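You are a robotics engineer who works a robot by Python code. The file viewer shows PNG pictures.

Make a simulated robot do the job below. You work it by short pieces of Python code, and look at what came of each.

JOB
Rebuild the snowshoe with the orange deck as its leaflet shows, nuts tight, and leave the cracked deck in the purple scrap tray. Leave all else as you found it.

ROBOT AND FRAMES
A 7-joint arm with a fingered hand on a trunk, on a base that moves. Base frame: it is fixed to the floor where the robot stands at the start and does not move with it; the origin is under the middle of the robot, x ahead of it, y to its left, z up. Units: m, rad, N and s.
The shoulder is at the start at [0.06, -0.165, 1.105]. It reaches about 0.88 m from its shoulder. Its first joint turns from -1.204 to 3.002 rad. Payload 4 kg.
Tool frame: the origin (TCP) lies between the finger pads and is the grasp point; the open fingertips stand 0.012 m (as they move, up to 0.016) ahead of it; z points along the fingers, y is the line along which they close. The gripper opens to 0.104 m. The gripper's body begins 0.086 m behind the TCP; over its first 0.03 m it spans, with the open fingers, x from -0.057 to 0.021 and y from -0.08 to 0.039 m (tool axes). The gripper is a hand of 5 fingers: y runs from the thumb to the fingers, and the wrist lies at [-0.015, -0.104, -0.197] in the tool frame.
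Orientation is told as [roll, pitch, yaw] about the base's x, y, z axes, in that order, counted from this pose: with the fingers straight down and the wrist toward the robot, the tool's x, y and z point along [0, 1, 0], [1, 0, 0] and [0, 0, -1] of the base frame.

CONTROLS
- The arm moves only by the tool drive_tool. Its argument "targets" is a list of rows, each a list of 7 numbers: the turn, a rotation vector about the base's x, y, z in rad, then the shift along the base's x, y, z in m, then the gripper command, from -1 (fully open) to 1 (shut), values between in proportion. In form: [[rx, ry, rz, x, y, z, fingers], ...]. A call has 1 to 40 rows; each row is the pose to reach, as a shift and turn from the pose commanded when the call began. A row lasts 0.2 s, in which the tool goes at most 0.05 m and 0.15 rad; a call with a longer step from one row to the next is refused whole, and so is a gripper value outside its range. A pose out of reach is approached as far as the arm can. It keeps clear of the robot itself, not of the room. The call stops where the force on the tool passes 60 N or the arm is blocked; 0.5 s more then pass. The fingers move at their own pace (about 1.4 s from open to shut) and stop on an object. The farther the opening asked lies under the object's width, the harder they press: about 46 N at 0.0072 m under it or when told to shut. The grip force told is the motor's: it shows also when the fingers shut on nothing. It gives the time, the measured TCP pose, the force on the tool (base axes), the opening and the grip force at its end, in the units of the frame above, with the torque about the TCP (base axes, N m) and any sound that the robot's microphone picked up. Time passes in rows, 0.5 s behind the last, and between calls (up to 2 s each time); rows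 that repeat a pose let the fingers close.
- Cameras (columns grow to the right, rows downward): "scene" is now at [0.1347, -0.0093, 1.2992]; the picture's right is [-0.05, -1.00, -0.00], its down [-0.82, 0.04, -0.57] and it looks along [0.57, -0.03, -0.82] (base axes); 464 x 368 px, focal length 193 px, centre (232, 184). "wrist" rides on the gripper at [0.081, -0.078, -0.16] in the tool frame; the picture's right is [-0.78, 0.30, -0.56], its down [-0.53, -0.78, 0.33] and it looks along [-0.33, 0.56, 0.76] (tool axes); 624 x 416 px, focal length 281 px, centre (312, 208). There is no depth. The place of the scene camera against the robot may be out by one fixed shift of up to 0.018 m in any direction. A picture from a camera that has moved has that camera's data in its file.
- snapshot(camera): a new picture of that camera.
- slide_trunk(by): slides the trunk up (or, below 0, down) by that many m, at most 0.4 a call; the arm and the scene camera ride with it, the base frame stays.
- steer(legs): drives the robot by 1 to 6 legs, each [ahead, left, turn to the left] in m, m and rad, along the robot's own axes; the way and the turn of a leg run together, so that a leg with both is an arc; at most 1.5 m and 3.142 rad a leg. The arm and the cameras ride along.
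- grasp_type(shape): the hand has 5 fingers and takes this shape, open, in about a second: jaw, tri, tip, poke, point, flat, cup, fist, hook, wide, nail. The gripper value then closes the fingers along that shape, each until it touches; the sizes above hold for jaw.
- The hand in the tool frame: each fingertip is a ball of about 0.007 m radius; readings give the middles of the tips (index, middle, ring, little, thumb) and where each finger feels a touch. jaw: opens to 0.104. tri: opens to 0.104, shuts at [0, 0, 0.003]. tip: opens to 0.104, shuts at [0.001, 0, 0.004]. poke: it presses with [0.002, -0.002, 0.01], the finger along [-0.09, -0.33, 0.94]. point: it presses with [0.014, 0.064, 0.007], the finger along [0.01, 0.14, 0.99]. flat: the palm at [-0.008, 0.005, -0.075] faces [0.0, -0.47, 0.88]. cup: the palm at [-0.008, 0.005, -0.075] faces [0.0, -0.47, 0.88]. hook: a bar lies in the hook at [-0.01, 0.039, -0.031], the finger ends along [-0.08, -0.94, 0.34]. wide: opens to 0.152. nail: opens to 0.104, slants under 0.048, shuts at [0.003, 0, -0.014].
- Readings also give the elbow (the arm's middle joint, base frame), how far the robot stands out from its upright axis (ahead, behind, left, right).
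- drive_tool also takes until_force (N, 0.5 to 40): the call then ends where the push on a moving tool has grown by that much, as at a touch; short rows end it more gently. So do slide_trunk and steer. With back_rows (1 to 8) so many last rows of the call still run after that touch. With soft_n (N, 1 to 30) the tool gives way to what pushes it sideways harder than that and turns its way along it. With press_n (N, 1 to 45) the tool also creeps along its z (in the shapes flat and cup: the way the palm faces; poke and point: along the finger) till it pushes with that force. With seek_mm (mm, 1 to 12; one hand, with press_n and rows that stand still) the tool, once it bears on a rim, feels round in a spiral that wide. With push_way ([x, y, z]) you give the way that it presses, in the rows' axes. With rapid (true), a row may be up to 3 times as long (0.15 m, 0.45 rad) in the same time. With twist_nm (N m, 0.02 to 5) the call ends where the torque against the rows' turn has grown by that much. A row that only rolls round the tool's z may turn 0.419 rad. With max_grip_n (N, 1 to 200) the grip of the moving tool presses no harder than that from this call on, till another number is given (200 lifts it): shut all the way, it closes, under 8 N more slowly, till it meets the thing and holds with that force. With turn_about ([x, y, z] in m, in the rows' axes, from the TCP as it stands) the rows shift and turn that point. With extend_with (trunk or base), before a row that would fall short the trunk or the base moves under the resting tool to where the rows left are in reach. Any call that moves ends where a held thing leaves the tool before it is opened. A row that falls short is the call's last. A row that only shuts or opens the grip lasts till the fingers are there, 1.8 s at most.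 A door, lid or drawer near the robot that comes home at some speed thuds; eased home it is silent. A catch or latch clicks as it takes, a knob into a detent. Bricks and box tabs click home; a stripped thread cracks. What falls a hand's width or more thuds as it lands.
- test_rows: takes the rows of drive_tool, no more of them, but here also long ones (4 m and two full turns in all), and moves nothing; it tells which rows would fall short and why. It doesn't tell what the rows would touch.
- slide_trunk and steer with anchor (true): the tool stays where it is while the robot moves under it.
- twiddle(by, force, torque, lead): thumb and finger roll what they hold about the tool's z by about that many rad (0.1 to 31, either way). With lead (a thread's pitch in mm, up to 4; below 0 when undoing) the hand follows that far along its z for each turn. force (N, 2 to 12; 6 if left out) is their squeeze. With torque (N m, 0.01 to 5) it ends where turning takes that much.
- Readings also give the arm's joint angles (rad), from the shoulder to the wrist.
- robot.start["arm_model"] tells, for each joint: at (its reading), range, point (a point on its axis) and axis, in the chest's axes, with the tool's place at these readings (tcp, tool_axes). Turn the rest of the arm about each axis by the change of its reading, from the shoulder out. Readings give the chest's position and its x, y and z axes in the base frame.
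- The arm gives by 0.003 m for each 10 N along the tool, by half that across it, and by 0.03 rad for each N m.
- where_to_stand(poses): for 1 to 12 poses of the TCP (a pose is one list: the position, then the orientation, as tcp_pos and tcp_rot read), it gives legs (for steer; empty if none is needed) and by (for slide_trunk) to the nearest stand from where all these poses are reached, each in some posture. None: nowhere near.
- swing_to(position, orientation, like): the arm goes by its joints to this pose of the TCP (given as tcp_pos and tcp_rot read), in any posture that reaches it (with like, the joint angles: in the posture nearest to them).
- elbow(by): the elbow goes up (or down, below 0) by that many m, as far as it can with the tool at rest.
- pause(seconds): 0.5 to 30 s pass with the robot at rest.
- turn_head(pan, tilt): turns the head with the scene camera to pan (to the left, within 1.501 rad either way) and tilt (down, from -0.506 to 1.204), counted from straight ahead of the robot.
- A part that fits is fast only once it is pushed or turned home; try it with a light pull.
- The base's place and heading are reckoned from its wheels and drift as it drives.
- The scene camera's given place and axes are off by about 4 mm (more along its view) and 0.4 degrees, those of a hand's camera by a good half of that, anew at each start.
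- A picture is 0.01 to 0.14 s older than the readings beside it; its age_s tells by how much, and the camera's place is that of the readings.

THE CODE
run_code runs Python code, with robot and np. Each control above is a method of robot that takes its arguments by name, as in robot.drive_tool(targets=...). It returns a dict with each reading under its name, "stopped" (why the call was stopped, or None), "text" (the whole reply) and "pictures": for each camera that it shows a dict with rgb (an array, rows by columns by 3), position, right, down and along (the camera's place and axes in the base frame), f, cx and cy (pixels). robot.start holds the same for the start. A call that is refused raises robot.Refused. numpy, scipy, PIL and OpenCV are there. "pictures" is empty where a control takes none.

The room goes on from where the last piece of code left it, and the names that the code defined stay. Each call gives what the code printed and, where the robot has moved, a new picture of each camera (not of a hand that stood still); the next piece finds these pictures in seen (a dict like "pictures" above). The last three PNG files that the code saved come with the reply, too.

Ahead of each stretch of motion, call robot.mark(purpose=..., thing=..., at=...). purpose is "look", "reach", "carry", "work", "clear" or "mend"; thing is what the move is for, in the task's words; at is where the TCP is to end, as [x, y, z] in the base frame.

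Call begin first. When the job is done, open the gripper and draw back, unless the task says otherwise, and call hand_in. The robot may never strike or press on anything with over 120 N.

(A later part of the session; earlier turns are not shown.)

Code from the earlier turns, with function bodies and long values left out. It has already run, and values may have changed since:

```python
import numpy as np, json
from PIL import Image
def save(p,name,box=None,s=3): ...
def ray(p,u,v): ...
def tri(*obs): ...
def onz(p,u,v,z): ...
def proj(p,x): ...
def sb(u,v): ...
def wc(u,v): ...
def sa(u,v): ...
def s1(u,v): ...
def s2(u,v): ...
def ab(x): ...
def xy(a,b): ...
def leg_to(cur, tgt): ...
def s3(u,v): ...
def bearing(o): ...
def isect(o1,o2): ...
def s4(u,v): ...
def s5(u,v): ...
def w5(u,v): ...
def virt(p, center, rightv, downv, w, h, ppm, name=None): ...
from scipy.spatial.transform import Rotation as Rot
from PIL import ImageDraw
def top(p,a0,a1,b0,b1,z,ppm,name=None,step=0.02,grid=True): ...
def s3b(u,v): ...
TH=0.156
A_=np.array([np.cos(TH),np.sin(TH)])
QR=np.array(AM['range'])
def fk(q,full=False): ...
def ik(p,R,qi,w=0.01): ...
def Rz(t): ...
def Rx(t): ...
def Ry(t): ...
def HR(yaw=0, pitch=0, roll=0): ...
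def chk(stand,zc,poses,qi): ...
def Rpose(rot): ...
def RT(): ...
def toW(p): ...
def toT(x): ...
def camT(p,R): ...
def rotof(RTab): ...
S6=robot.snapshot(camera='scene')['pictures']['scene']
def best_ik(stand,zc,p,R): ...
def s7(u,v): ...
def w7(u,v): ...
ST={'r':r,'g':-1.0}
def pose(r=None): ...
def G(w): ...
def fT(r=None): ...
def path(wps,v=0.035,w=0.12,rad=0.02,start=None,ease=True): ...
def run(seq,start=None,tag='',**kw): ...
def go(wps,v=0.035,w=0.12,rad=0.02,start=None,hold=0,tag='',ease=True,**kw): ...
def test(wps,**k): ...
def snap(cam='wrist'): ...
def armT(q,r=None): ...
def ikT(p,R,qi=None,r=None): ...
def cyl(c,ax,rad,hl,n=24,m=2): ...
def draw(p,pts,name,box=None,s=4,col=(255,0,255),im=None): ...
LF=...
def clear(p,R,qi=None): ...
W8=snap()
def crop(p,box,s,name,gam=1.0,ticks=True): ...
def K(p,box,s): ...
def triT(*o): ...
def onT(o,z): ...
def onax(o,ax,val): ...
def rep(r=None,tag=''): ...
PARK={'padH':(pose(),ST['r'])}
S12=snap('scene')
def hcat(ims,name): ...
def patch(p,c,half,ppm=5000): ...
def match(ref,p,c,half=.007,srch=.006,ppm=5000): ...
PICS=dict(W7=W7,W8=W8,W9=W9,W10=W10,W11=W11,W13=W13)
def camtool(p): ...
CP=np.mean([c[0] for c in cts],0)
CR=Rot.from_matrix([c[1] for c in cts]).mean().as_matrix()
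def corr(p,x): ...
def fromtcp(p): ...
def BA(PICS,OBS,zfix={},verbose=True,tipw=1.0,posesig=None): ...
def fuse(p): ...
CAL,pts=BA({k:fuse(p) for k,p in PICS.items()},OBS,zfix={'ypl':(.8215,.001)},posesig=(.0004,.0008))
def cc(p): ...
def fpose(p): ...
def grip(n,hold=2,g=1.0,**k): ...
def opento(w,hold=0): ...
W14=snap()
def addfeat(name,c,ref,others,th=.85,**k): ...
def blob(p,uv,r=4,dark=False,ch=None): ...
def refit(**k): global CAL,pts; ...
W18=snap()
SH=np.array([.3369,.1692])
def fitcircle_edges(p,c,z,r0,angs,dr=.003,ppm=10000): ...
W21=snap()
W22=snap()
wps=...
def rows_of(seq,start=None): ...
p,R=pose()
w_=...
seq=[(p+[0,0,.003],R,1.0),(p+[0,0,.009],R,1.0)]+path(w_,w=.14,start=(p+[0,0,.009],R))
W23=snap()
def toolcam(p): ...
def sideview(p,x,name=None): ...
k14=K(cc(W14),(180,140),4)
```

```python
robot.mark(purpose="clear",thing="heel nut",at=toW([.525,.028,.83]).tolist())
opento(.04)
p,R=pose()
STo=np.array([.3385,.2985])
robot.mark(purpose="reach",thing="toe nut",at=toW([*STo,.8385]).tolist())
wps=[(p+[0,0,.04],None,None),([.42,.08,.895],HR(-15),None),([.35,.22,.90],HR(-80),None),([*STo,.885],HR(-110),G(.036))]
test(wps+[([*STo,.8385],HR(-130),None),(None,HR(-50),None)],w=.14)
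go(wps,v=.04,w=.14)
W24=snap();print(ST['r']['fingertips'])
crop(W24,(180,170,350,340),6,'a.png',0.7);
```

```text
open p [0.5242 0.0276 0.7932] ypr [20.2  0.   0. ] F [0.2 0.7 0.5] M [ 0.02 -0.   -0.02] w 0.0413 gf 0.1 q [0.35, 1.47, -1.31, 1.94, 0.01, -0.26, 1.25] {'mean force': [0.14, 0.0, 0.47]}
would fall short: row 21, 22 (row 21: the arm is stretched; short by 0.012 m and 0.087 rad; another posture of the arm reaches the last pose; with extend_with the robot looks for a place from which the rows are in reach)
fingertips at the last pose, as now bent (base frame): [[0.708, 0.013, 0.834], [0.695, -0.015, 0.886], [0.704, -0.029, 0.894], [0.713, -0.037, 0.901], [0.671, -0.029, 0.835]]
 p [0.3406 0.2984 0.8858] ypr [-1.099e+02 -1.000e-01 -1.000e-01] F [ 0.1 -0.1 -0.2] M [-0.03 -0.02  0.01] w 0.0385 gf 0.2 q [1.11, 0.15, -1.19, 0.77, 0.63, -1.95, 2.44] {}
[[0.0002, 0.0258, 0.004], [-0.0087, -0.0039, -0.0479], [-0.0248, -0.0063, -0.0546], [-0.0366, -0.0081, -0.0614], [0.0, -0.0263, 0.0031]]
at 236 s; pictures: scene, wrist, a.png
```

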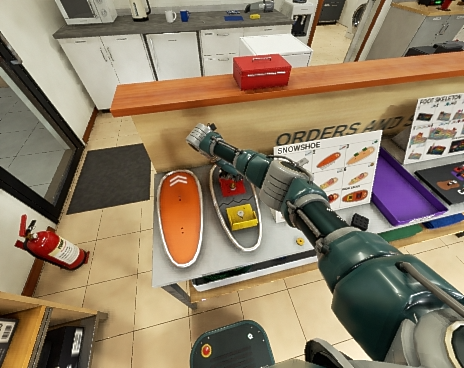

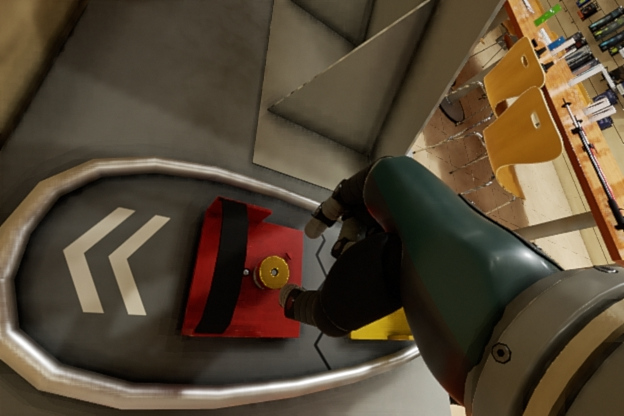

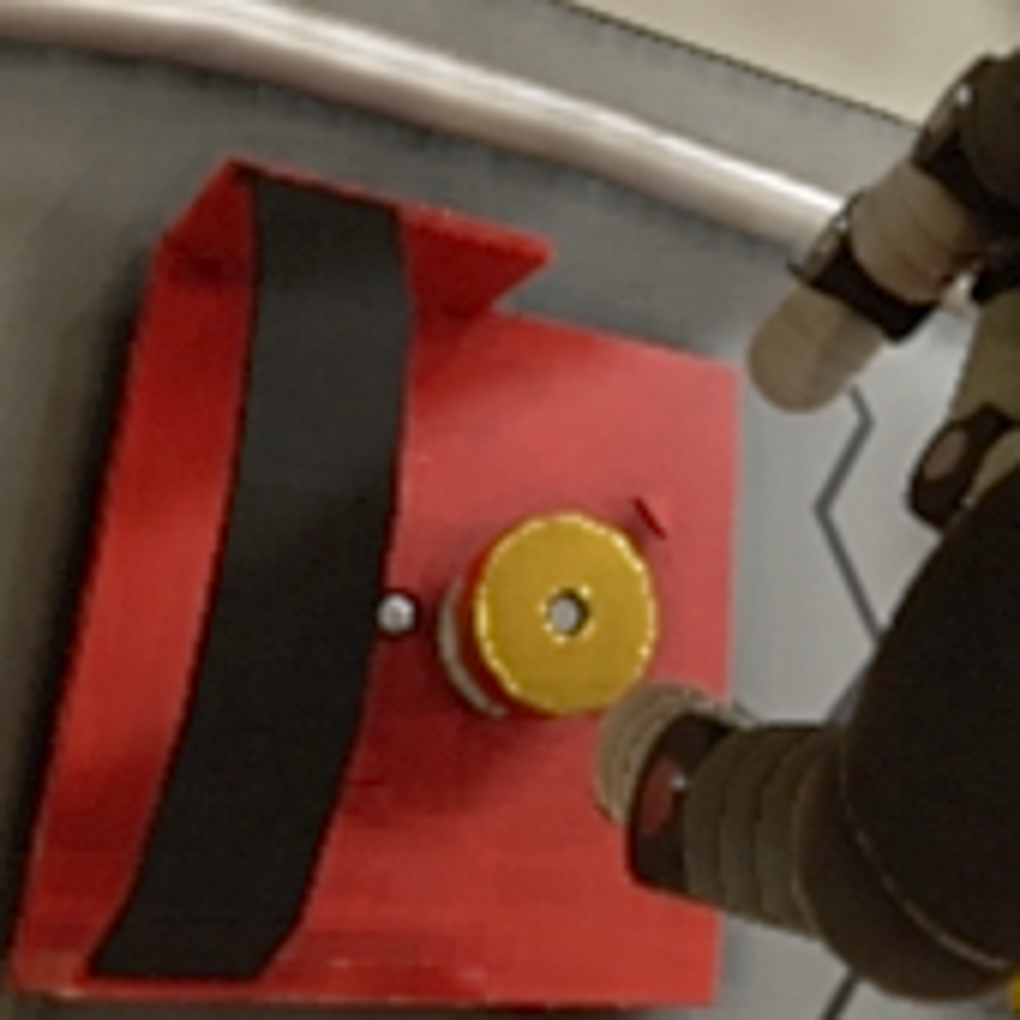

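```python
k=cc(W24);kk=K(k,(180,170),6)
print(onT(kk(566,613),.8385),onT(kk(398,614),.821),fitcircle_edges(k,onT(kk(566,613),.8385)[:2],.8385,.0128,np.r_[np.arange(-100,30,6),np.arange(180,215,6)],dr=.002))
PICS.update(W24=W24,W18=W18,W22=W22)
addfeat('chA',pts['chA'],'W13',['W24'],half=.009);addfeat('chR',pts['chR'],'W13',['W24'],half=.009);addfeat('U1',pts['U1'],'W8',['W24','W18','W22']);addfeat('D3',pts['D3'],'W8',['W24','W22']);addfeat('U2',pts['U2'],'W8',['W22'],half=.005)
addfeat('o4',pts['o4'],'W7',['W18'],half=.006);addfeat('o3',pts['o3'],'W7',['W18'],half=.006)
test([([*STo,.8385],HR(-120),None),(None,HR(-48),None)],w=.14)
print(clear([*STo,.8385],HR(-120)),clear([*STo,.8385],HR(-48)))
```

```text
[0.3383 0.2988 0.8385] [0.3388 0.316  0.821 ] (array([0.3386 , 0.29798, 0.01323]), np.float64(0.6))
chA W24 0.99 [0. 1.] | 
chR W24 1.0 [0.2 1. ] | 
U1 W24 0.98 [-0.8 -0. ] | U1 W18 0.99 [ 0.  -1.4] | U1 W22 0.96 [-0.2 -0. ] | 
D3 W24 0.8 [-0.8 -0.4] | D3 W22 0.93 [ 0.  -0.2] | 
U2 W22 0.94 [-0.2 -0.8] | 
o4 W18 0.97 [ 1.  -0.4] | 
o3 W18 0.96 [ 0.8 -0.6] | 
every row is in reach
fingertips at the last pose, as now bent (base frame): [[0.705, 0.013, 0.833], [0.693, -0.016, 0.885], [0.703, -0.029, 0.892], [0.711, -0.037, 0.898], [0.672, -0.028, 0.834]]
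{'err': np.float64(0.0), 'leaf': np.float64(0.165), 'slab': np.float64(0.067), 'q': [1.13, -0.05, -1.17, 0.28, 0.64, -1.76, 2.45], 'm': np.float64(0.25)} {'err': np.float64(0.0), 'leaf': np.float64(0.123), 'slab': np.float64(0.138), 'q': [1.04, 0.48, -1.46, 1.32, 0.5, -1.45, 1.84], 'm': np.float64(0.55)}
at 236 s; pictures: scene, wrist
```

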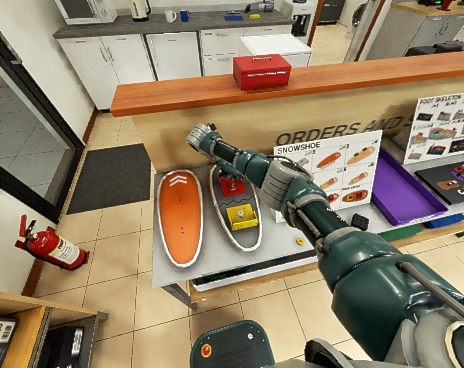

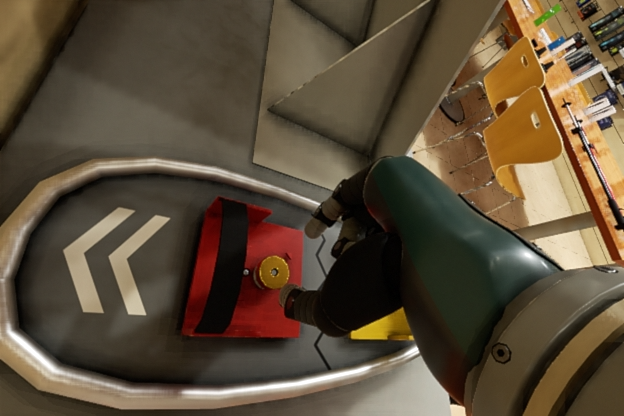

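```python
STo=np.array([.3385,.2983]);Y0,Y1=-114,-46
go([([*STo,.858],HR(Y0),None)],v=.02,start=fpose(W24))
go([([*STo,.8385],HR(Y0),None)],v=.008,hold=1)
robot.mark(purpose="work",thing="toe nut",at=toW([*STo,.843]).tolist())
grip(12,hold=2)
W25=snap();print(fpose(W25)[0],ST['r']['fingertips'])
p,R=pose()
go([(p,Rz(np.radians(Y1-Y0))@R,None)],w=.12,twist_nm=.6)
W26=snap()
hcat([crop(W25,(240,190,370,330),6,None,0.6),crop(W26,(240,190,370,330),6,None,0.6)],'a.png')
```

```text
p [0.3377 0.2995 0.8578] ypr [-114.4   -0.3    0.2] F [ 0.5 -0.3  0. ] M [-0.04  0.01  0.01] w 0.0385 gf 0.0 q [1.1, 0.07, -1.17, 0.59, 0.62, -1.87, 2.46] {}
 p [0.3383 0.2981 0.837 ] ypr [-1.139e+02  3.000e-01  1.000e-01] F [ 0.6 -0.1  0.2] M [-0.   -0.03  0.  ] w 0.0385 gf 0.1 q [1.09, 0.03, -1.18, 0.48, 0.6, -1.8, 2.44] {}
grip p [0.3384 0.2982 0.8372] ypr [-1.139e+02  2.000e-01  1.000e-01] F [-0.3 -0.2  0.2] M [0.01 0.01 0.  ] w 0.0219 gf 12.0 q [1.09, 0.03, -1.18, 0.49, 0.6, -1.81, 2.44] {'mean force': [-0.28, 0.01, -0.1], 'touch': [[0.0001, 0.012, 0.0026], None, None, None, [-0.0002, -0.0124, 0.003]]}
[0.33774081 0.29754607 0.83751944] [[-0.0005, 0.016, 0.0027], [-0.0079, -0.0035, -0.0562], [-0.0251, -0.0074, -0.0634], [-0.0357, -0.0064, -0.0689], [0.0002, -0.0191, 0.0026]]
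 p [0.3405 0.2978 0.8367] ypr [-45.8   0.3  -0.3] F [-0.6  3.8  0.1] M [ 0.01 -0.02 -0.04] w 0.0217 gf 12.2 q [1.03, 0.49, -1.46, 1.35, 0.48, -1.46, 1.81] {'touch': [[-0.0005, 0.0133, 0.004], None, None, None, [0.0006, -0.0119, 0.0032]]}
at 243 s; pictures: scene, wrist, a.png
```

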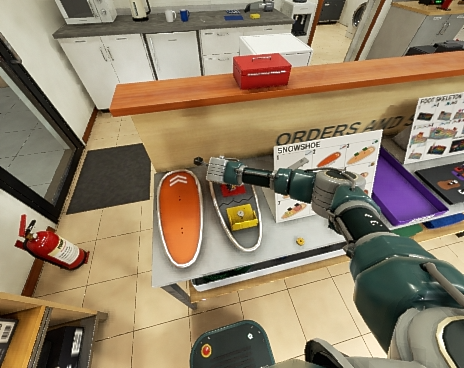

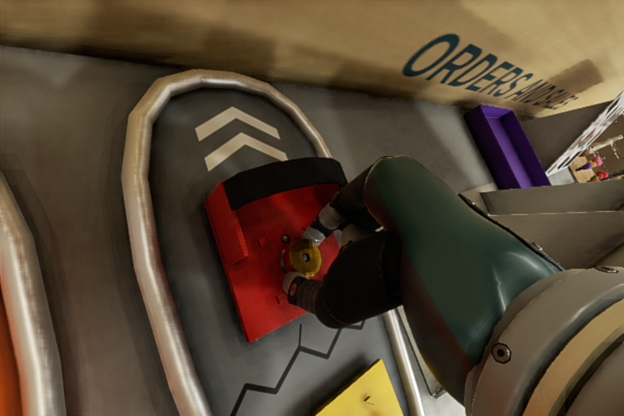

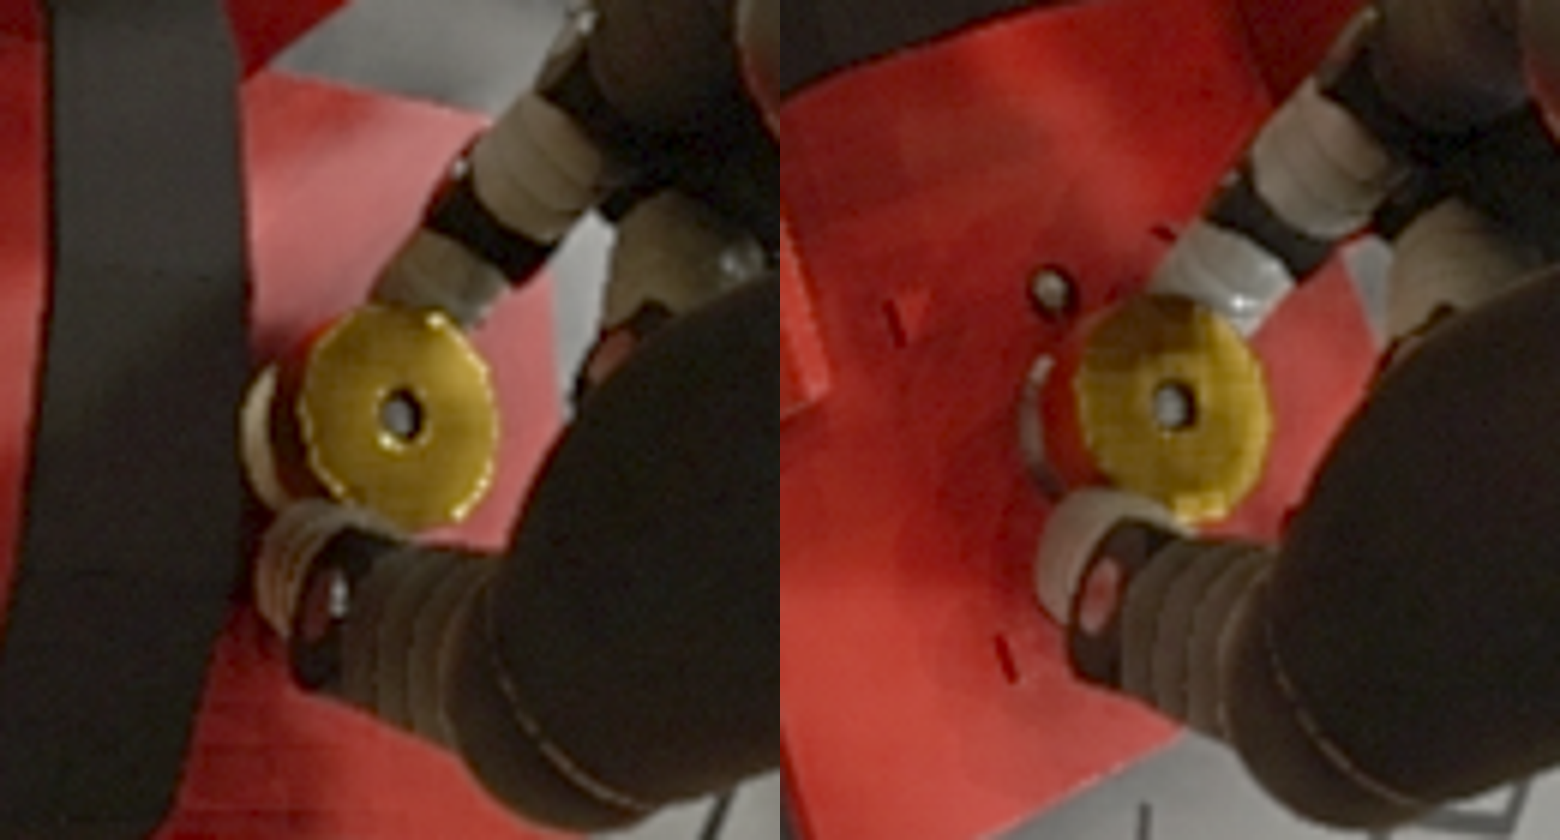

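```python
def ease_n(n):
    vel=np.minimum(1,np.minimum(np.arange(n)+.7,n-np.arange(n)-.3)/1.7);return np.cumsum(vel)/vel.sum()
def strokes(n,ang,dz,gn=9,wopen=.034,d_start=(0,0),d_end=(0,0),nb=5,nf=8,**kw):
    """from the end of a stroke: n times open, turn back, shut, turn by ang (rad, about +z)"""
    rows=[];z=0;M=Rz(TH);ds=M@np.r_[d_start,0];de=M@np.r_[d_end,0];pos=np.zeros(3)
    for i in range(n):
        rows.append([0,0,0,pos[0],pos[1],z,G(wopen)])
        for s in list(ease_n(nb))+[1]: q=pos+(ds-pos)*s;rows.append([0,0,-ang*s,q[0],q[1],z,G(wopen)])
        rows.append([0,0,-ang,ds[0],ds[1],z,1.])
        for s in list(ease_n(nf))+[1]: q=ds+(de-ds)*s;rows.append([0,0,-ang*(1-s),q[0],q[1],z+dz*s,1.])
        z+=dz;pos=de
    r=robot.drive_tool(targets=[[float(x) for x in w] for w in rows],max_grip_n=gn,**kw);ST['r']=r;ST['g']=1.;rep(r,'t%.0f'%r['time_s']);return r
ANG=np.radians(68);NS=1
strokes(2,ANG,.0003,d_end=(-.0006,.001));NS+=2
strokes(2,ANG,.0003,d_start=(.0006,-.001));NS+=2
W27=snap()
ims=[top(cc(p_),0.315,0.362,0.275,0.325,.8385,11000,step=0.005) for p_ in (W26,W27)];hcat([i.point(lambda v:255*(v/255)**.6) for i in ims],'a.png')
```

```text
t254 p [0.3381 0.298  0.8384] ypr [-45.9   0.2  -0.3] F [3.4 0.1 0.2] M [-0.03 -0.05 -0.03] w 0.0214 gf 8.1 q [1.03, 0.48, -1.45, 1.34, 0.48, -1.46, 1.81] {'touch': [[0.0004, 0.0104, 0.0041], None, None, None, [-0.0004, -0.0137, 0.0029]]}
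t264 p [0.3396 0.2973 0.8391] ypr [-45.8   0.2  -0.3] F [ 1.4 -0.   0. ] M [-0.01  0.01 -0.06] w 0.0219 gf 4.2 q [1.02, 0.48, -1.44, 1.34, 0.47, -1.46, 1.8] {'touch': [[0.0014, 0.0134, 0.0045], None, None, None, [-0.0006, -0.0131, 0.0033]]}
at 264 s; pictures: scene, wrist, a.png
```

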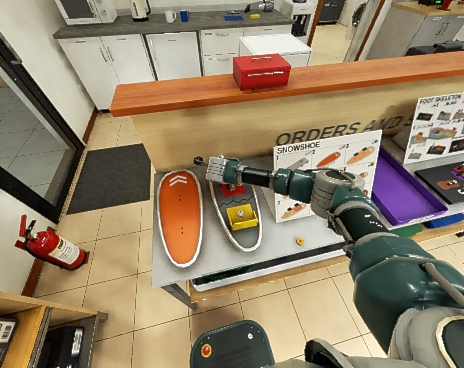

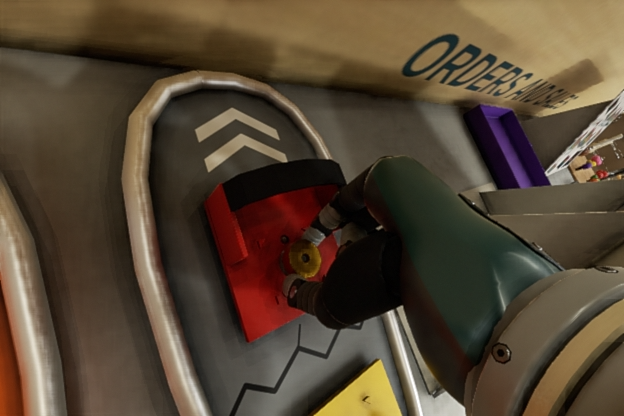

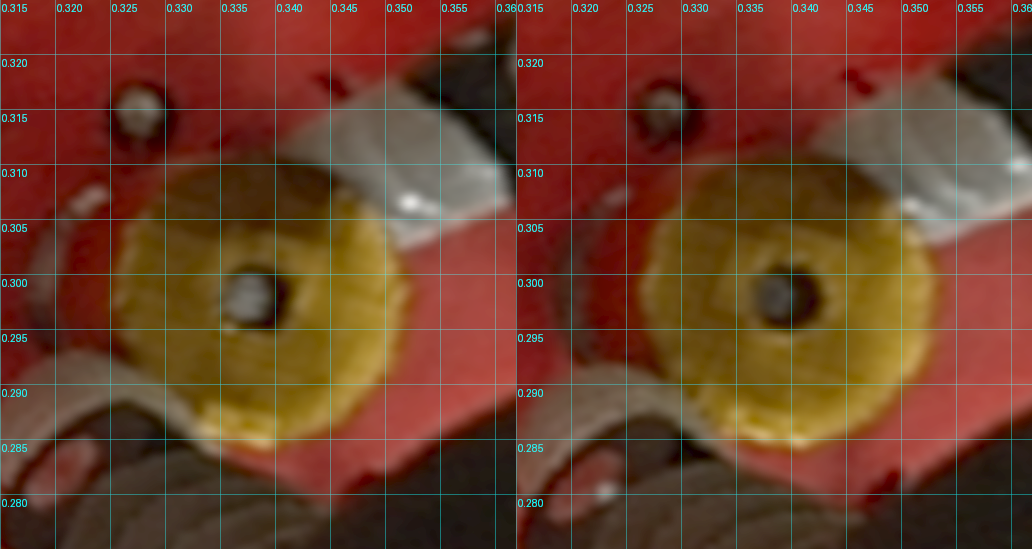

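```python
def strokes(n,ang,dz,gn=12,wopen=.034,d_start=(0,0),d_end=(0,0),nb=5,nf=8,**kw):
    rows=[];z=0;M=Rz(TH);ds=M@np.r_[d_start,0];de=M@np.r_[d_end,0];pos=np.zeros(3)
    for i in range(n):
        rows.append([0,0,0,pos[0],pos[1],z,G(wopen)])
        for s in list(ease_n(nb))+[1]: q=pos+(ds-pos)*s;rows.append([0,0,-ang*s,q[0],q[1],z,G(wopen)])
        rows+=[[0,0,-ang,ds[0],ds[1],z,1.]]*3
        for s in list(ease_n(nf))+[1]: q=ds+(de-ds)*s;rows.append([0,0,-ang*(1-s),q[0],q[1],z+dz*s,1.])
        z+=dz;pos=de
    r=robot.drive_tool(targets=[[float(x) for x in w] for w in rows],max_grip_n=gn,**kw);ST['r']=r;ST['g']=1.;rep(r,'t%.0f'%r['time_s']);return r
for i in range(3):
    strokes(2,ANG,.0002,d_start=(.0003,-.0005));NS+=2
W28=snap()
ims=[top(cc(p_),0.315,0.362,0.275,0.325,.8385,11000,step=0.005) for p_ in (W26,W27,W28)];hcat([i.point(lambda v:255*(v/255)**.6) for i in ims],'a.png')
```

```text
t277 p [0.3392 0.2979 0.8393] ypr [-45.9   0.4  -0.2] F [ 0.7 -0.6  0.9] M [ 0.01 -0.01 -0.03] w 0.0191 gf 11.6 q [1.02, 0.48, -1.43, 1.34, 0.46, -1.46, 1.8] {'touch': [[-0.0002, 0.0119, 0.0042], None, None, None, [0.0002, -0.0132, 0.0035]]}
t288 p [0.3372 0.298  0.8381] ypr [-45.7   0.6  -0.3] F [ 0.8  2.5 -0.8] M [ 0.01 -0.    0.  ] w 0.0207 gf 12.4 q [1.02, 0.48, -1.43, 1.35, 0.46, -1.47, 1.8] {'touch': [[0.0, 0.0133, 0.0033], None, None, None, [0.0008, -0.0133, 0.0029]]}
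t300 p [0.3386 0.2994 0.8397] ypr [-46.2   0.3  -0.3] F [ 1.8  0.2 -0.1] M [-0.01 -0.02 -0.01] w 0.0197 gf 12.4 q [1.01, 0.48, -1.42, 1.34, 0.46, -1.47, 1.8] {'touch': [[-0.0003, 0.0118, 0.0042], None, None, None, [0.0009, -0.0124, 0.0031]]}
at 300 s; pictures: scene, wrist, a.png
```

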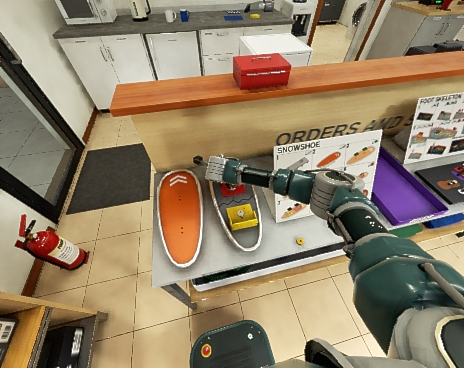

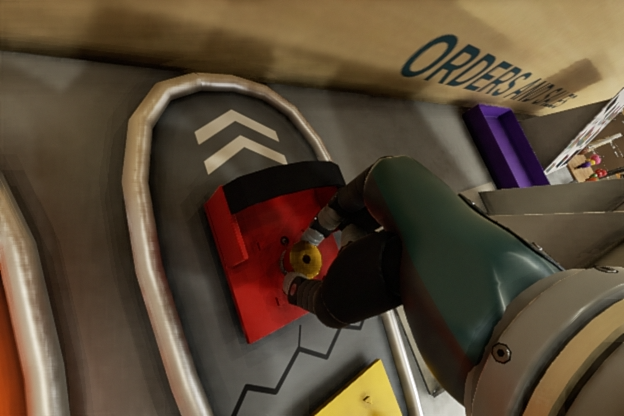

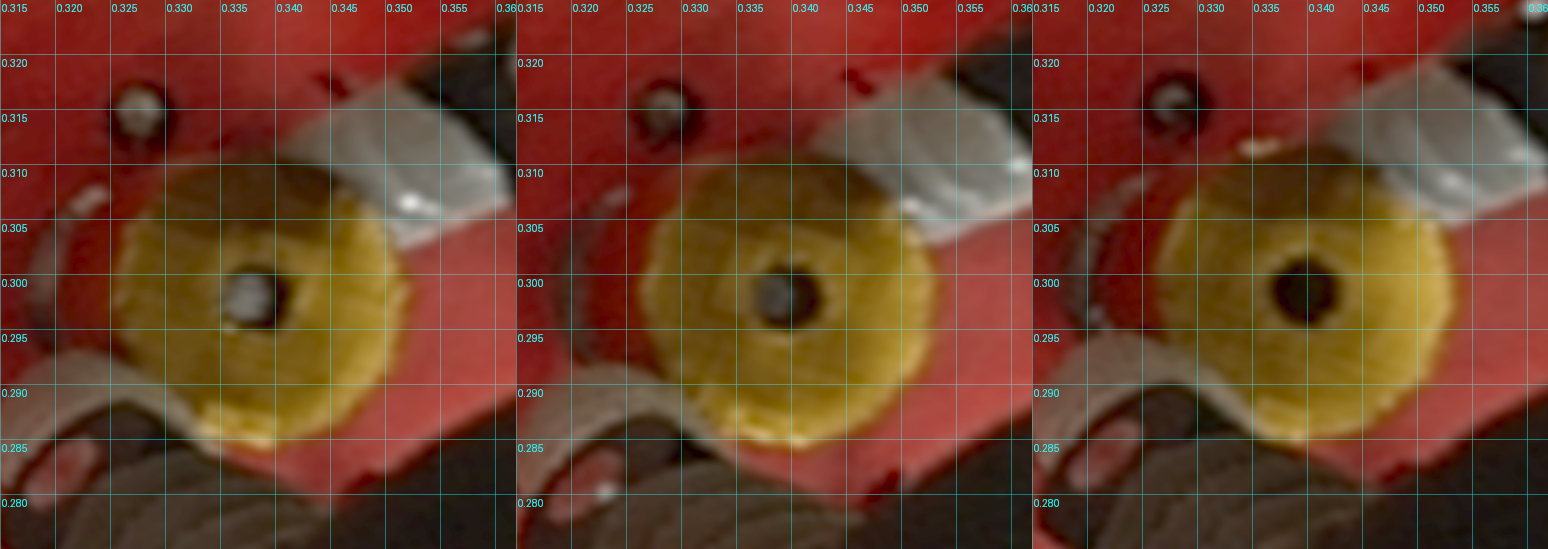

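```python
for i in range(6):
    r=strokes(2,ANG,.00017,d_start=(.0003,-.0005));NS+=2
    if r['stopped'] or 'heard' in r: break
p,R=pose()
go([(p+[0,0,.006],None,None)],v=.0015,until_force=3,ease=False)
W29=snap()
ims=[top(cc(p_),0.315,0.362,0.275,0.325,.8385,11000,step=0.005) for p_ in (W26,W28,W29)];hcat([i.point(lambda v:255*(v/255)**.6) for i in ims],'a.png')
```

```text
t312 p [0.3387 0.2991 0.8402] ypr [-45.9   0.3  -0.3] F [-0.7  0.3  2.1] M [ 0.03 -0.02 -0.01] w 0.0207 gf 11.9 q [1.0, 0.48, -1.4, 1.35, 0.44, -1.48, 1.78] {'touch': [[0.0011, 0.0129, 0.0043], None, None, None, [-0.0001, -0.0125, 0.0028]]}
t323 p [0.3388 0.2996 0.84  ] ypr [-45.8   0.5  -0.2] F [0.9 1.1 0.2] M [ 0.03 -0.02 -0.05] w 0.0191 gf 11.7 q [0.99, 0.48, -1.39, 1.34, 0.44, -1.48, 1.78] {'touch': [[0.0013, 0.0133, 0.0044], None, None, None, [0.0006, -0.0127, 0.0035]]}
t334 p [0.339  0.299  0.8401] ypr [-45.9   0.1  -0.1] F [-1.4  0.7 -0.6] M [-0.01  0.03 -0.03] w 0.0215 gf 12.0 q [0.99, 0.48, -1.38, 1.35, 0.44, -1.48, 1.77] {'touch': [[0.0008, 0.0126, 0.004], None, None, None, [-0.0003, -0.0129, 0.0031]]}
t346 p [0.3388 0.2979 0.8411] ypr [-46.2   0.1  -0.2] F [ 1.1 -1.7 -0.7] M [-0.02 -0.02  0.  ] w 0.0202 gf 12.9 q [0.98, 0.48, -1.37, 1.34, 0.43, -1.48, 1.77] {'touch': [[0.001, 0.012, 0.0035], None, None, None, [-0.0007, -0.0134, 0.003]]}
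t358 p [0.3397 0.2986 0.8412] ypr [-46.2   0.3  -0.4] F [-0.8 -1.1 -0.5] M [ 0.01 -0.03 -0.08] w 0.0209 gf 12.0 q [1.0, 0.48, -1.38, 1.34, 0.44, -1.49, 1.77] {'touch': [[0.0021, 0.0126, 0.0042], None, None, None, [-0.001, -0.0136, 0.0032]]}
t369 p [0.3389 0.298  0.8418] ypr [-45.7   0.4  -0.3] F [-0.1 -0.7  1.1] M [ 0.02 -0.02 -0.01] w 0.0189 gf 12.3 q [0.99, 0.48, -1.37, 1.34, 0.43, -1.48, 1.76] {'touch': [[0.0014, 0.0123, 0.0041], None, None, None, [-0.0009, -0.0135, 0.0028]]}
 p [0.3385 0.2972 0.8476] ypr [-45.9   0.3  -0.3] F [ 0.3 -0.6 -1.1] M [-0.02  0.    0.04] w 0.0193 gf 12.3 q [0.99, 0.48, -1.37, 1.36, 0.44, -1.5, 1.76] {'touch': [[0.0016, 0.0123, 0.0038], None, None, None, [-0.0008, -0.0131, 0.0033]]}
at 371 s; pictures: scene, wrist, a.png
```

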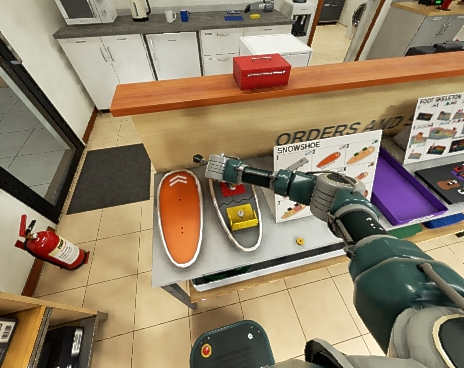

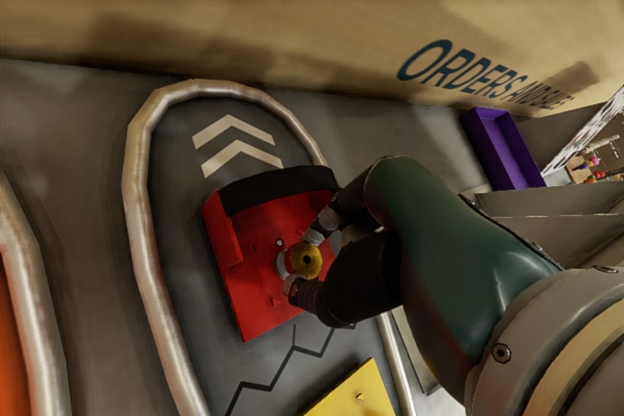

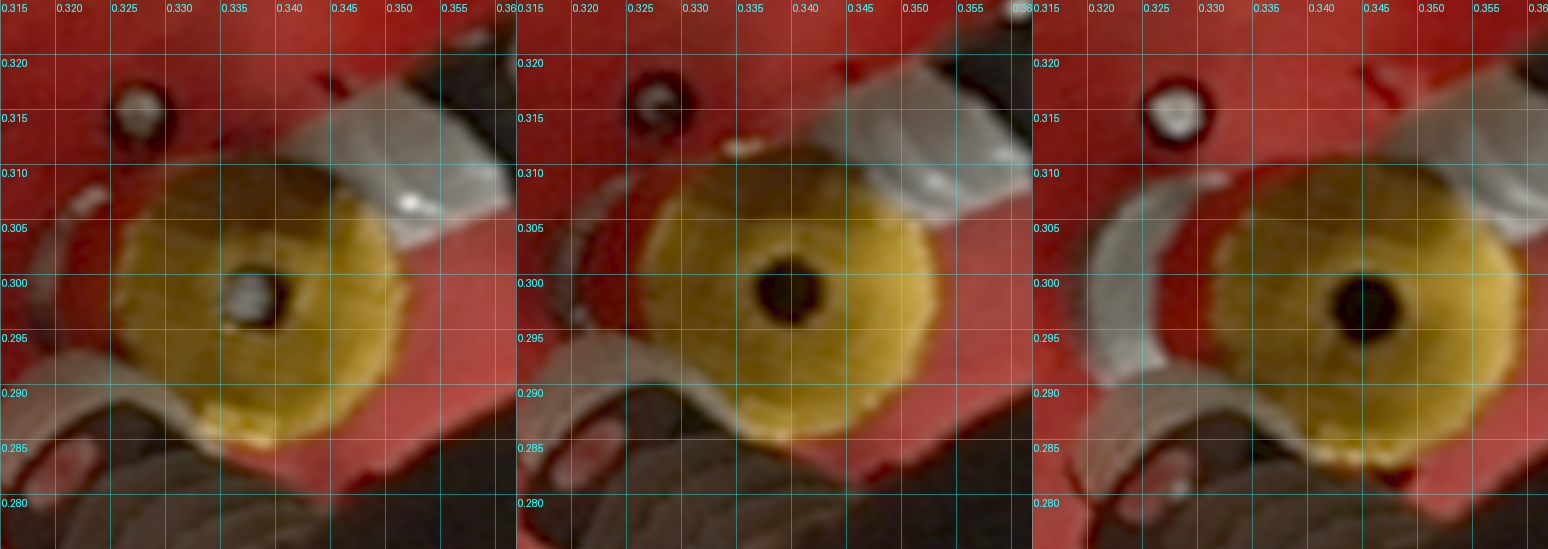

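```python
robot.mark(purpose="carry",thing="toe nut",at=toW([.515,.068,.792]).tolist())
p,R=pose()
w_=[(p+[0,-.003,.042],None,None),([.37,.17,.895],HR(-46),None),([.43,.07,.885],HR(-45),None),([.51,.06,.83],HR(-45),None),([.515,.066,.80],HR(-45),None)]
seq=[(p+[0,0,.005],R,1.0)]+path(w_,w=.14,start=(p+[0,0,.005],R))
run(seq,max_grip_n=10)
go([([.515,.066,.786],HR(-45),None)],v=.002,until_force=2.5,ease=False)
W30=snap();PARK['nutT']=(fpose(W30),ST['r'])
robot.mark(purpose="clear",thing="toe nut",at=toW([.515,.066,.83]).tolist())
opento(.038)
p,R=pose()
robot.mark(purpose="reach",thing="heel washer",at=toW([*SH,.82]).tolist())
wps=[(p+[0,-.005,.04],None,None),([.42,.07,.895],HR(10),None),([*SH,.895],HR(60),None)]
go(wps,v=.04,w=.14)
r=robot.grasp_type(shape='nail');ST['r']=r;ST['g']=-1.0;rep();print(r['fingertips'])
W31=snap()
crop(W31,(190,190,340,340),7,'a.png',0.8);
```

```text
p [0.5145 0.0679 0.8013] ypr [-44.8   0.2   0.1] F [ 0.3  0.6 -0.4] M [-0.02  0.01  0.01] w 0.0199 gf 9.8 q [0.65, 1.2, -1.48, 2.03, 0.21, -1.3, 2.06] {'touch': [[0.0018, 0.0122, 0.0042], None, None, None, [-0.0011, -0.0142, 0.0031]]}
 p [0.516  0.067  0.7925] ypr [-44.9   0.    0. ] F [-0.5  0.9  0. ] M [0.   0.01 0.  ] w 0.0199 gf 10.3 q [0.64, 1.19, -1.49, 2.01, 0.19, -1.28, 2.07] {'stopped': "stopped in row 7: the force on the tool changed by as much as was asked; the commanded pose now lies on the row's line, as far along as the tool got", 'touch': [[0.0014, 0.0119, 0.0031], None, None, None, [-0.0014, -0.014, 0.0028]]}
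open p [0.516  0.067  0.7926] ypr [-44.9   0.    0. ] F [-0.   0.4 -0.8] M [-0.01  0.    0.  ] w 0.0371 gf 0.0 q [0.64, 1.19, -1.49, 2.01, 0.2, -1.28, 2.07] {'mean force': [0.18, 0.15, 0.16]}
 p [0.3388 0.1672 0.8935] ypr [59.8  0.1  0. ] F [-0.1  0.  -0.6] M [ 0.01 -0.02 -0.02] w 0.0371 gf 0.1 q [1.2, 1.04, -1.66, 1.82, 1.48, -0.6, -0.33] {}
 p [0.3386 0.167  0.8935] ypr [59.8  0.1  0. ] F [-1.3  0.4 -0.4] M [-0.02 -0.03  0.  ] w 0.0967 gf 0.1 q [1.2, 1.04, -1.66, 1.82, 1.48, -0.6, -0.33] {}
[[0.0005, 0.058, 0.0016], [-0.0091, -0.0043, -0.0477], [-0.0251, -0.0074, -0.0566], [-0.0359, -0.0081, -0.0619], [0.0001, -0.0591, 0.0004]]
at 383 s; pictures: scene, wrist, a.png
```

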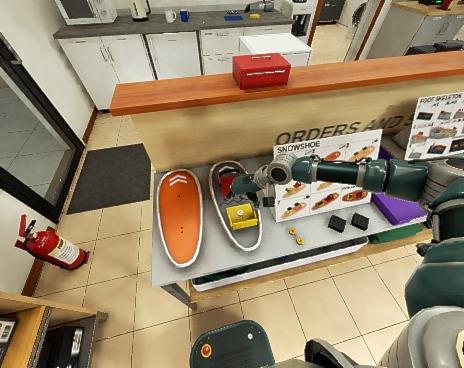

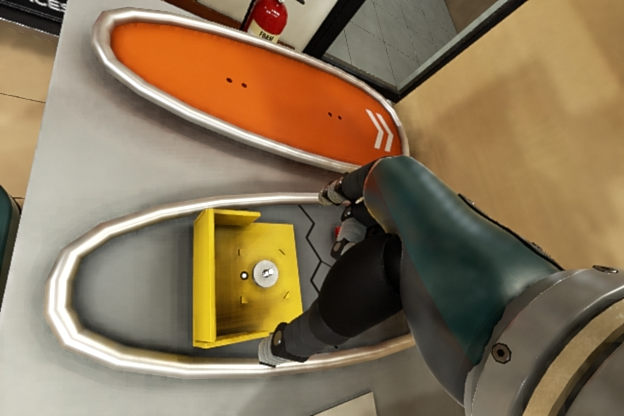

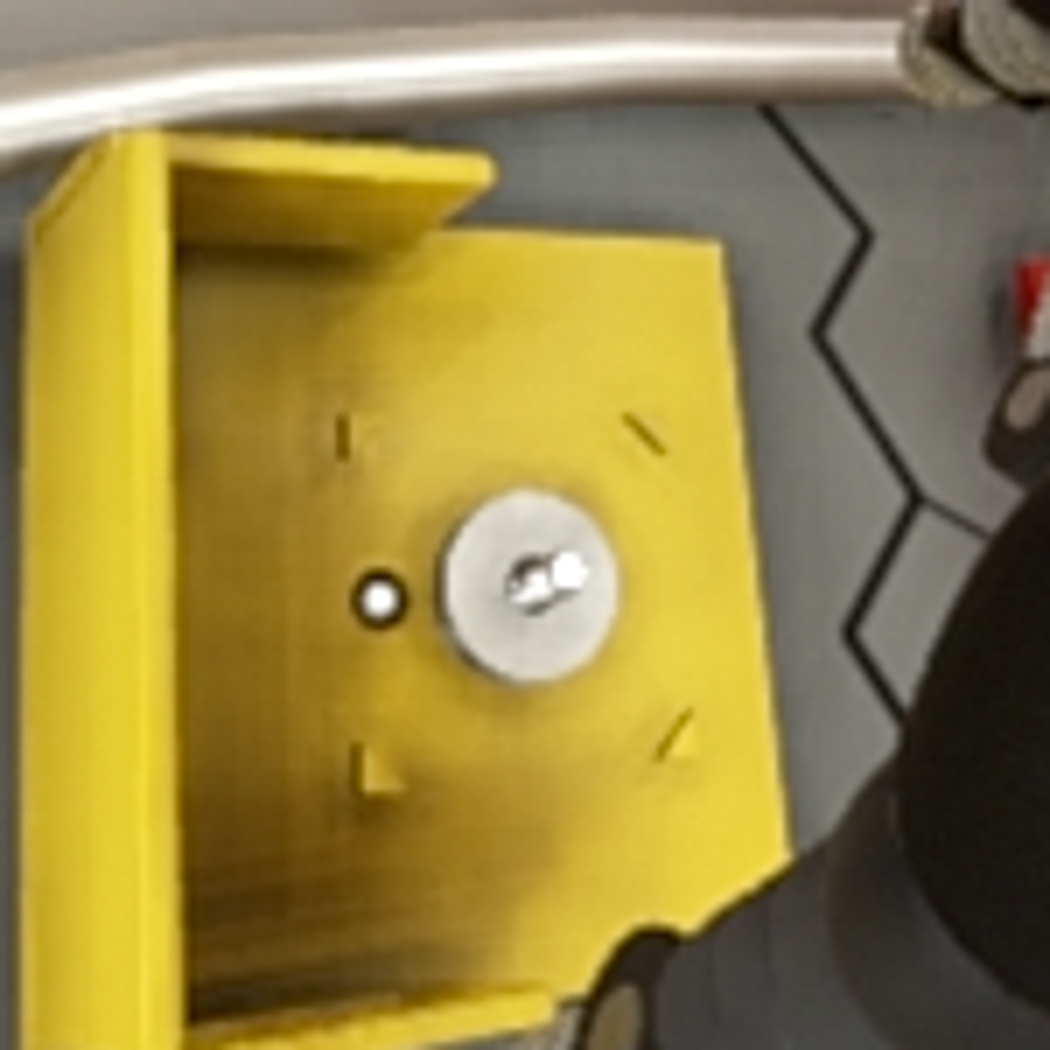

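```python
k=cc(W31);kk=K(k,(190,190),7)
def onaxis(o,c):
    p,d=ray(*o);p=toT(p);d=Rz(TH).T@d;t=((np.array(c)-p[:2])@d[:2])/(d[:2]@d[:2]);return (p+d*t).round(4)
print('pin',onT(kk(379,598),.821),'washer',onaxis(kk(532,587),SH),'stud',onaxis(kk(568,572),SH))
print([onT(kk(*uv),.827) for uv in [(444,590),(620,585),(530,490),(532,684)]])
Rw_=HR(70)
print(clear([*SH,.82],Rw_))
go([([*SH,.87],Rw_,G(.036)),([*SH,.845],Rw_,G(.034))],v=.015,rad=.008,hold=2,start=fpose(W31))
print(ST['r']['fingertips'])
W32=snap();crop(W32,(230,180,380,330),7,'a.png',0.7);
```

```text
pin [0.3367 0.1512 0.821 ] washer [0.3373 0.1693 0.8262] stud [0.3371 0.1692 0.8366]
[array([0.337 , 0.1572, 0.827 ]), array([0.338 , 0.1813, 0.827 ]), array([0.3252, 0.1697, 0.827 ]), array([0.3491, 0.1678, 0.827 ])]
{'err': np.float64(0.0), 'leaf': np.float64(0.023), 'slab': np.float64(0.221), 'q': [1.02, 0.93, -1.6, 1.58, 1.72, -0.59, -0.82], 'm': np.float64(0.93)}
 p [0.336  0.1708 0.844 ] ypr [69.9  0.2  0.3] F [-0.5  0.6 -0.5] M [-0.04  0.05  0.01] w 0.035 gf 0.0 q [1.09, 0.95, -1.62, 1.64, 1.72, -0.61, -0.76] {'mean force': [0.29, 0.06, -0.24]}
[[0.0016, 0.0228, -0.0147], [-0.0088, -0.0029, -0.0484], [-0.0251, -0.0064, -0.0546], [-0.0359, -0.0081, -0.0619], [0.0017, -0.0261, -0.0146]]
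at 385 s; pictures: scene, wrist, a.png
```

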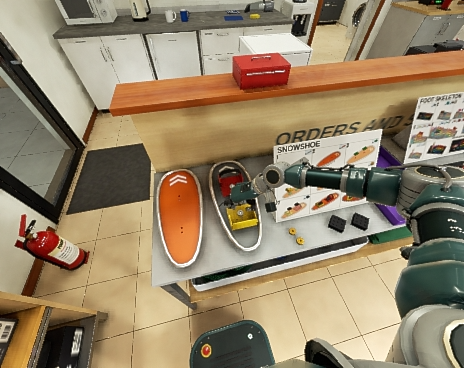

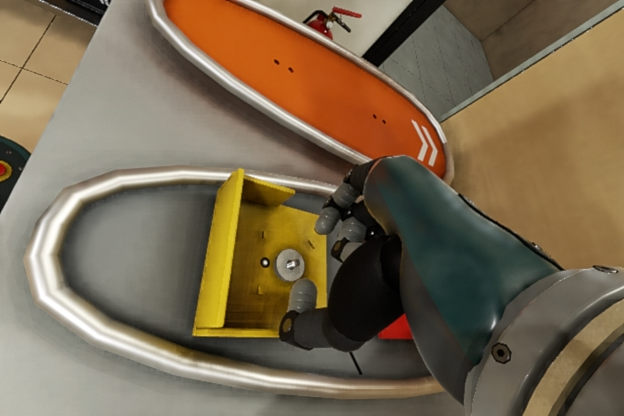

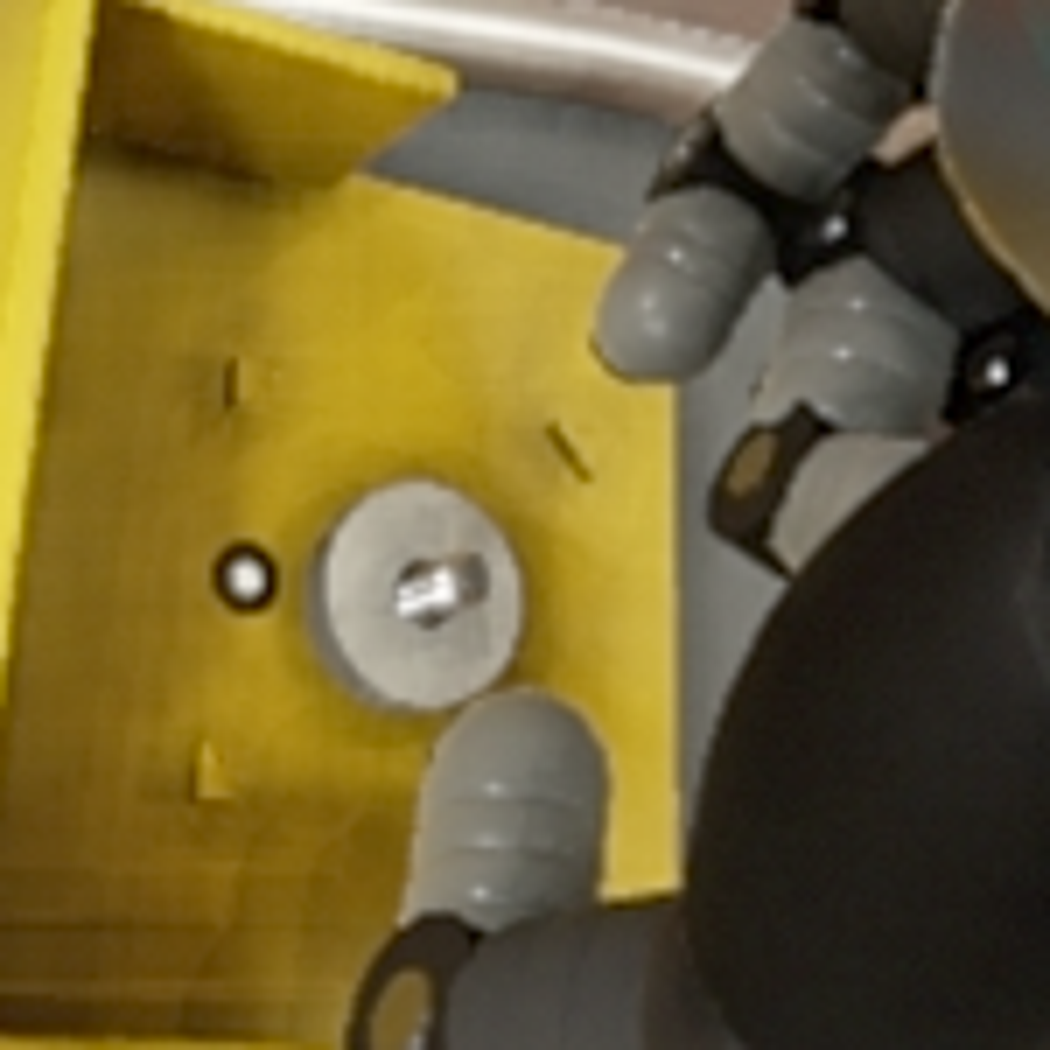

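```python
def ontool(p,u,v,ax,val):
    o,d=ray(toolcam(p),u,v);return (o+d*(val-o[ax])/d[ax]).round(4)
print('thumb IP',ontool(W32,288.6,325,0,.011),'index DIP',ontool(W32,230+690/7,180+150/7,0,.0095),'index PIP',ontool(W32,347,180,0,.012),'mid DIP',ontool(W32,230+752/7,180+468/7,0,-.001),'mid PIP',ontool(W32,230+832/7,180+228/7,0,-.0005))
k=cc(W31);kk=K(k,(190,190),7)
print('wall end L',onax(kk(497,172),0,.291),onT(kk(437,230),.8215),'R',onax(kk(556,1000),0,.383),'rear inner',onT(kk(178,600),.861),'plate',onT(kk(720,241),.8215))
crop(W32,(270,140,400,360),5,'a.png',0.55);
```

```text
thumb IP [ 0.011  -0.0493 -0.0277] index DIP [ 0.0095  0.0362 -0.022 ] index PIP [ 0.012   0.0436 -0.0419] mid DIP [-0.001   0.0026 -0.0325] mid PIP [-0.0005  0.0278 -0.0351]
wall end L [0.291  0.1575 0.8505] [0.2893 0.1621 0.8215] R [0.383  0.1558 0.8518] rear inner [0.3405 0.1154 0.861 ] plate [0.2891 0.206  0.8215]
at 385 s; pictures: a.png
```

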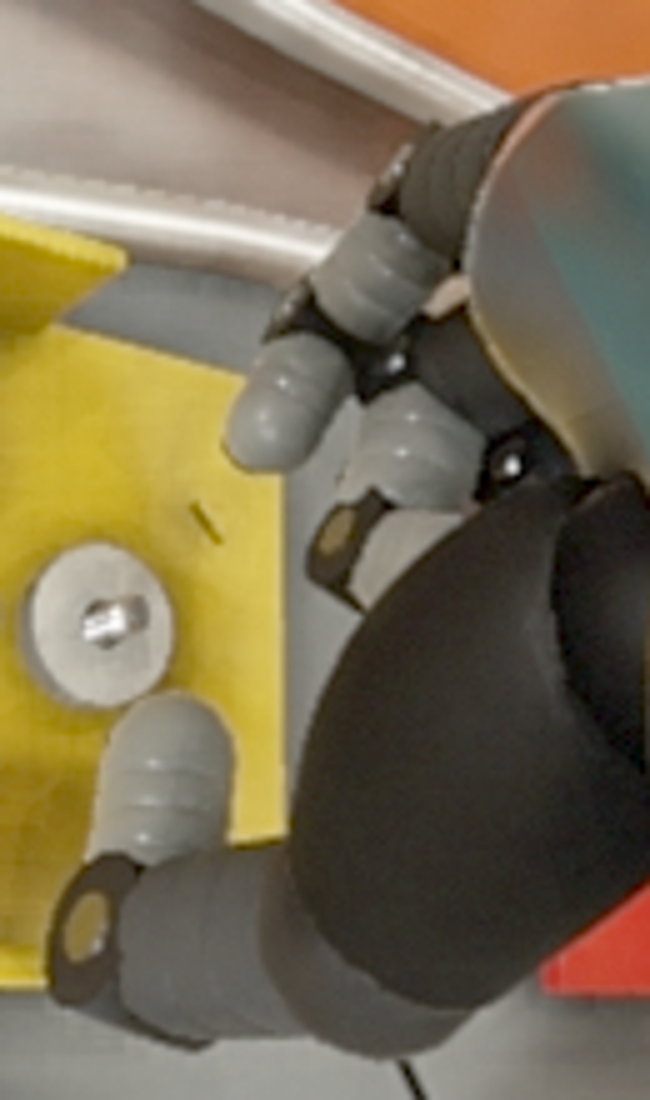

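```python
S32=snap('scene')
pts_,axs=armT(ST['r']['joint angles'])
draw(S32,np.r_[cyl(pts_[5],axs[5],.033,.038),cyl((pts_[5]+pts_[3])/2,axs[4],.033,.1,m=4),LF[[30,-1,0]]],'a.png',(220,130,400,240),7)
def clear(p,R,qi=None):
    q,e=ikT(p,R,qi);pts,axs=armT(q)
    body=np.r_[cyl(pts[5],axs[5],.034,.04,m=4),cyl((pts[5]+pts[3])/2,axs[4],.034,.16,m=17),cyl(pts[6],axs[6],.036,.04,m=4),cyl(np.array(p)+R@CP,R@CR[:,2],.025,.02)]
    d=np.linalg.norm(body[:,None]-LF[None],axis=2).min()
    slab=np.hypot(np.maximum(0.375-body[:,1],0),np.maximum(1.155-body[:,2],0)).min()
    return dict(err=round(float(e),4),leaf=round(float(d),3),slab=round(float(slab),3),q=q.round(2).tolist(),m=round(float(np.minimum(q-QR[:,0],QR[:,1]-q).min()),2))
for y in (85,90,95): print(y,clear([*SH,.8145],HR(y)),clear([*SH,.8145],HR(y,0,-4)))
print(toT(tri(s5(717,342),(S6,230+72/9,110+292/9),(S12,260+76/6,115+192/6))[0]), onT((cc(W23),319,147),.7815))
```

```text
85 {'err': 0.0, 'leaf': 0.008, 'slab': 0.21, 'q': [1.01, 0.87, -1.54, 1.46, 1.9, -0.78, -1.21], 'm': 0.96} {'err': 0.0, 'leaf': 0.019, 'slab': 0.223, 'q': [1.01, 0.89, -1.56, 1.52, 1.85, -0.7, -1.2], 'm': 1.0}
90 {'err': 0.0, 'leaf': 0.005, 'slab': 0.2, 'q': [1.01, 0.84, -1.53, 1.42, 1.93, -0.85, -1.31], 'm': 0.93} {'err': 0.0, 'leaf': 0.012, 'slab': 0.214, 'q': [1.0, 0.88, -1.54, 1.48, 1.89, -0.77, -1.31], 'm': 0.97}
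95 {'err': 0.0, 'leaf': 0.005, 'slab': 0.192, 'q': [1.01, 0.82, -1.52, 1.38, 1.95, -0.92, -1.4], 'm': 0.91} {'err': 0.0, 'leaf': 0.007, 'slab': 0.205, 'q': [1.0, 0.85, -1.52, 1.44, 1.92, -0.84, -1.41], 'm': 0.94}
[0.47169443 0.25723749 1.0543    ] [0.4686 0.1219 0.7815]
at 385 s; pictures: a.png
```

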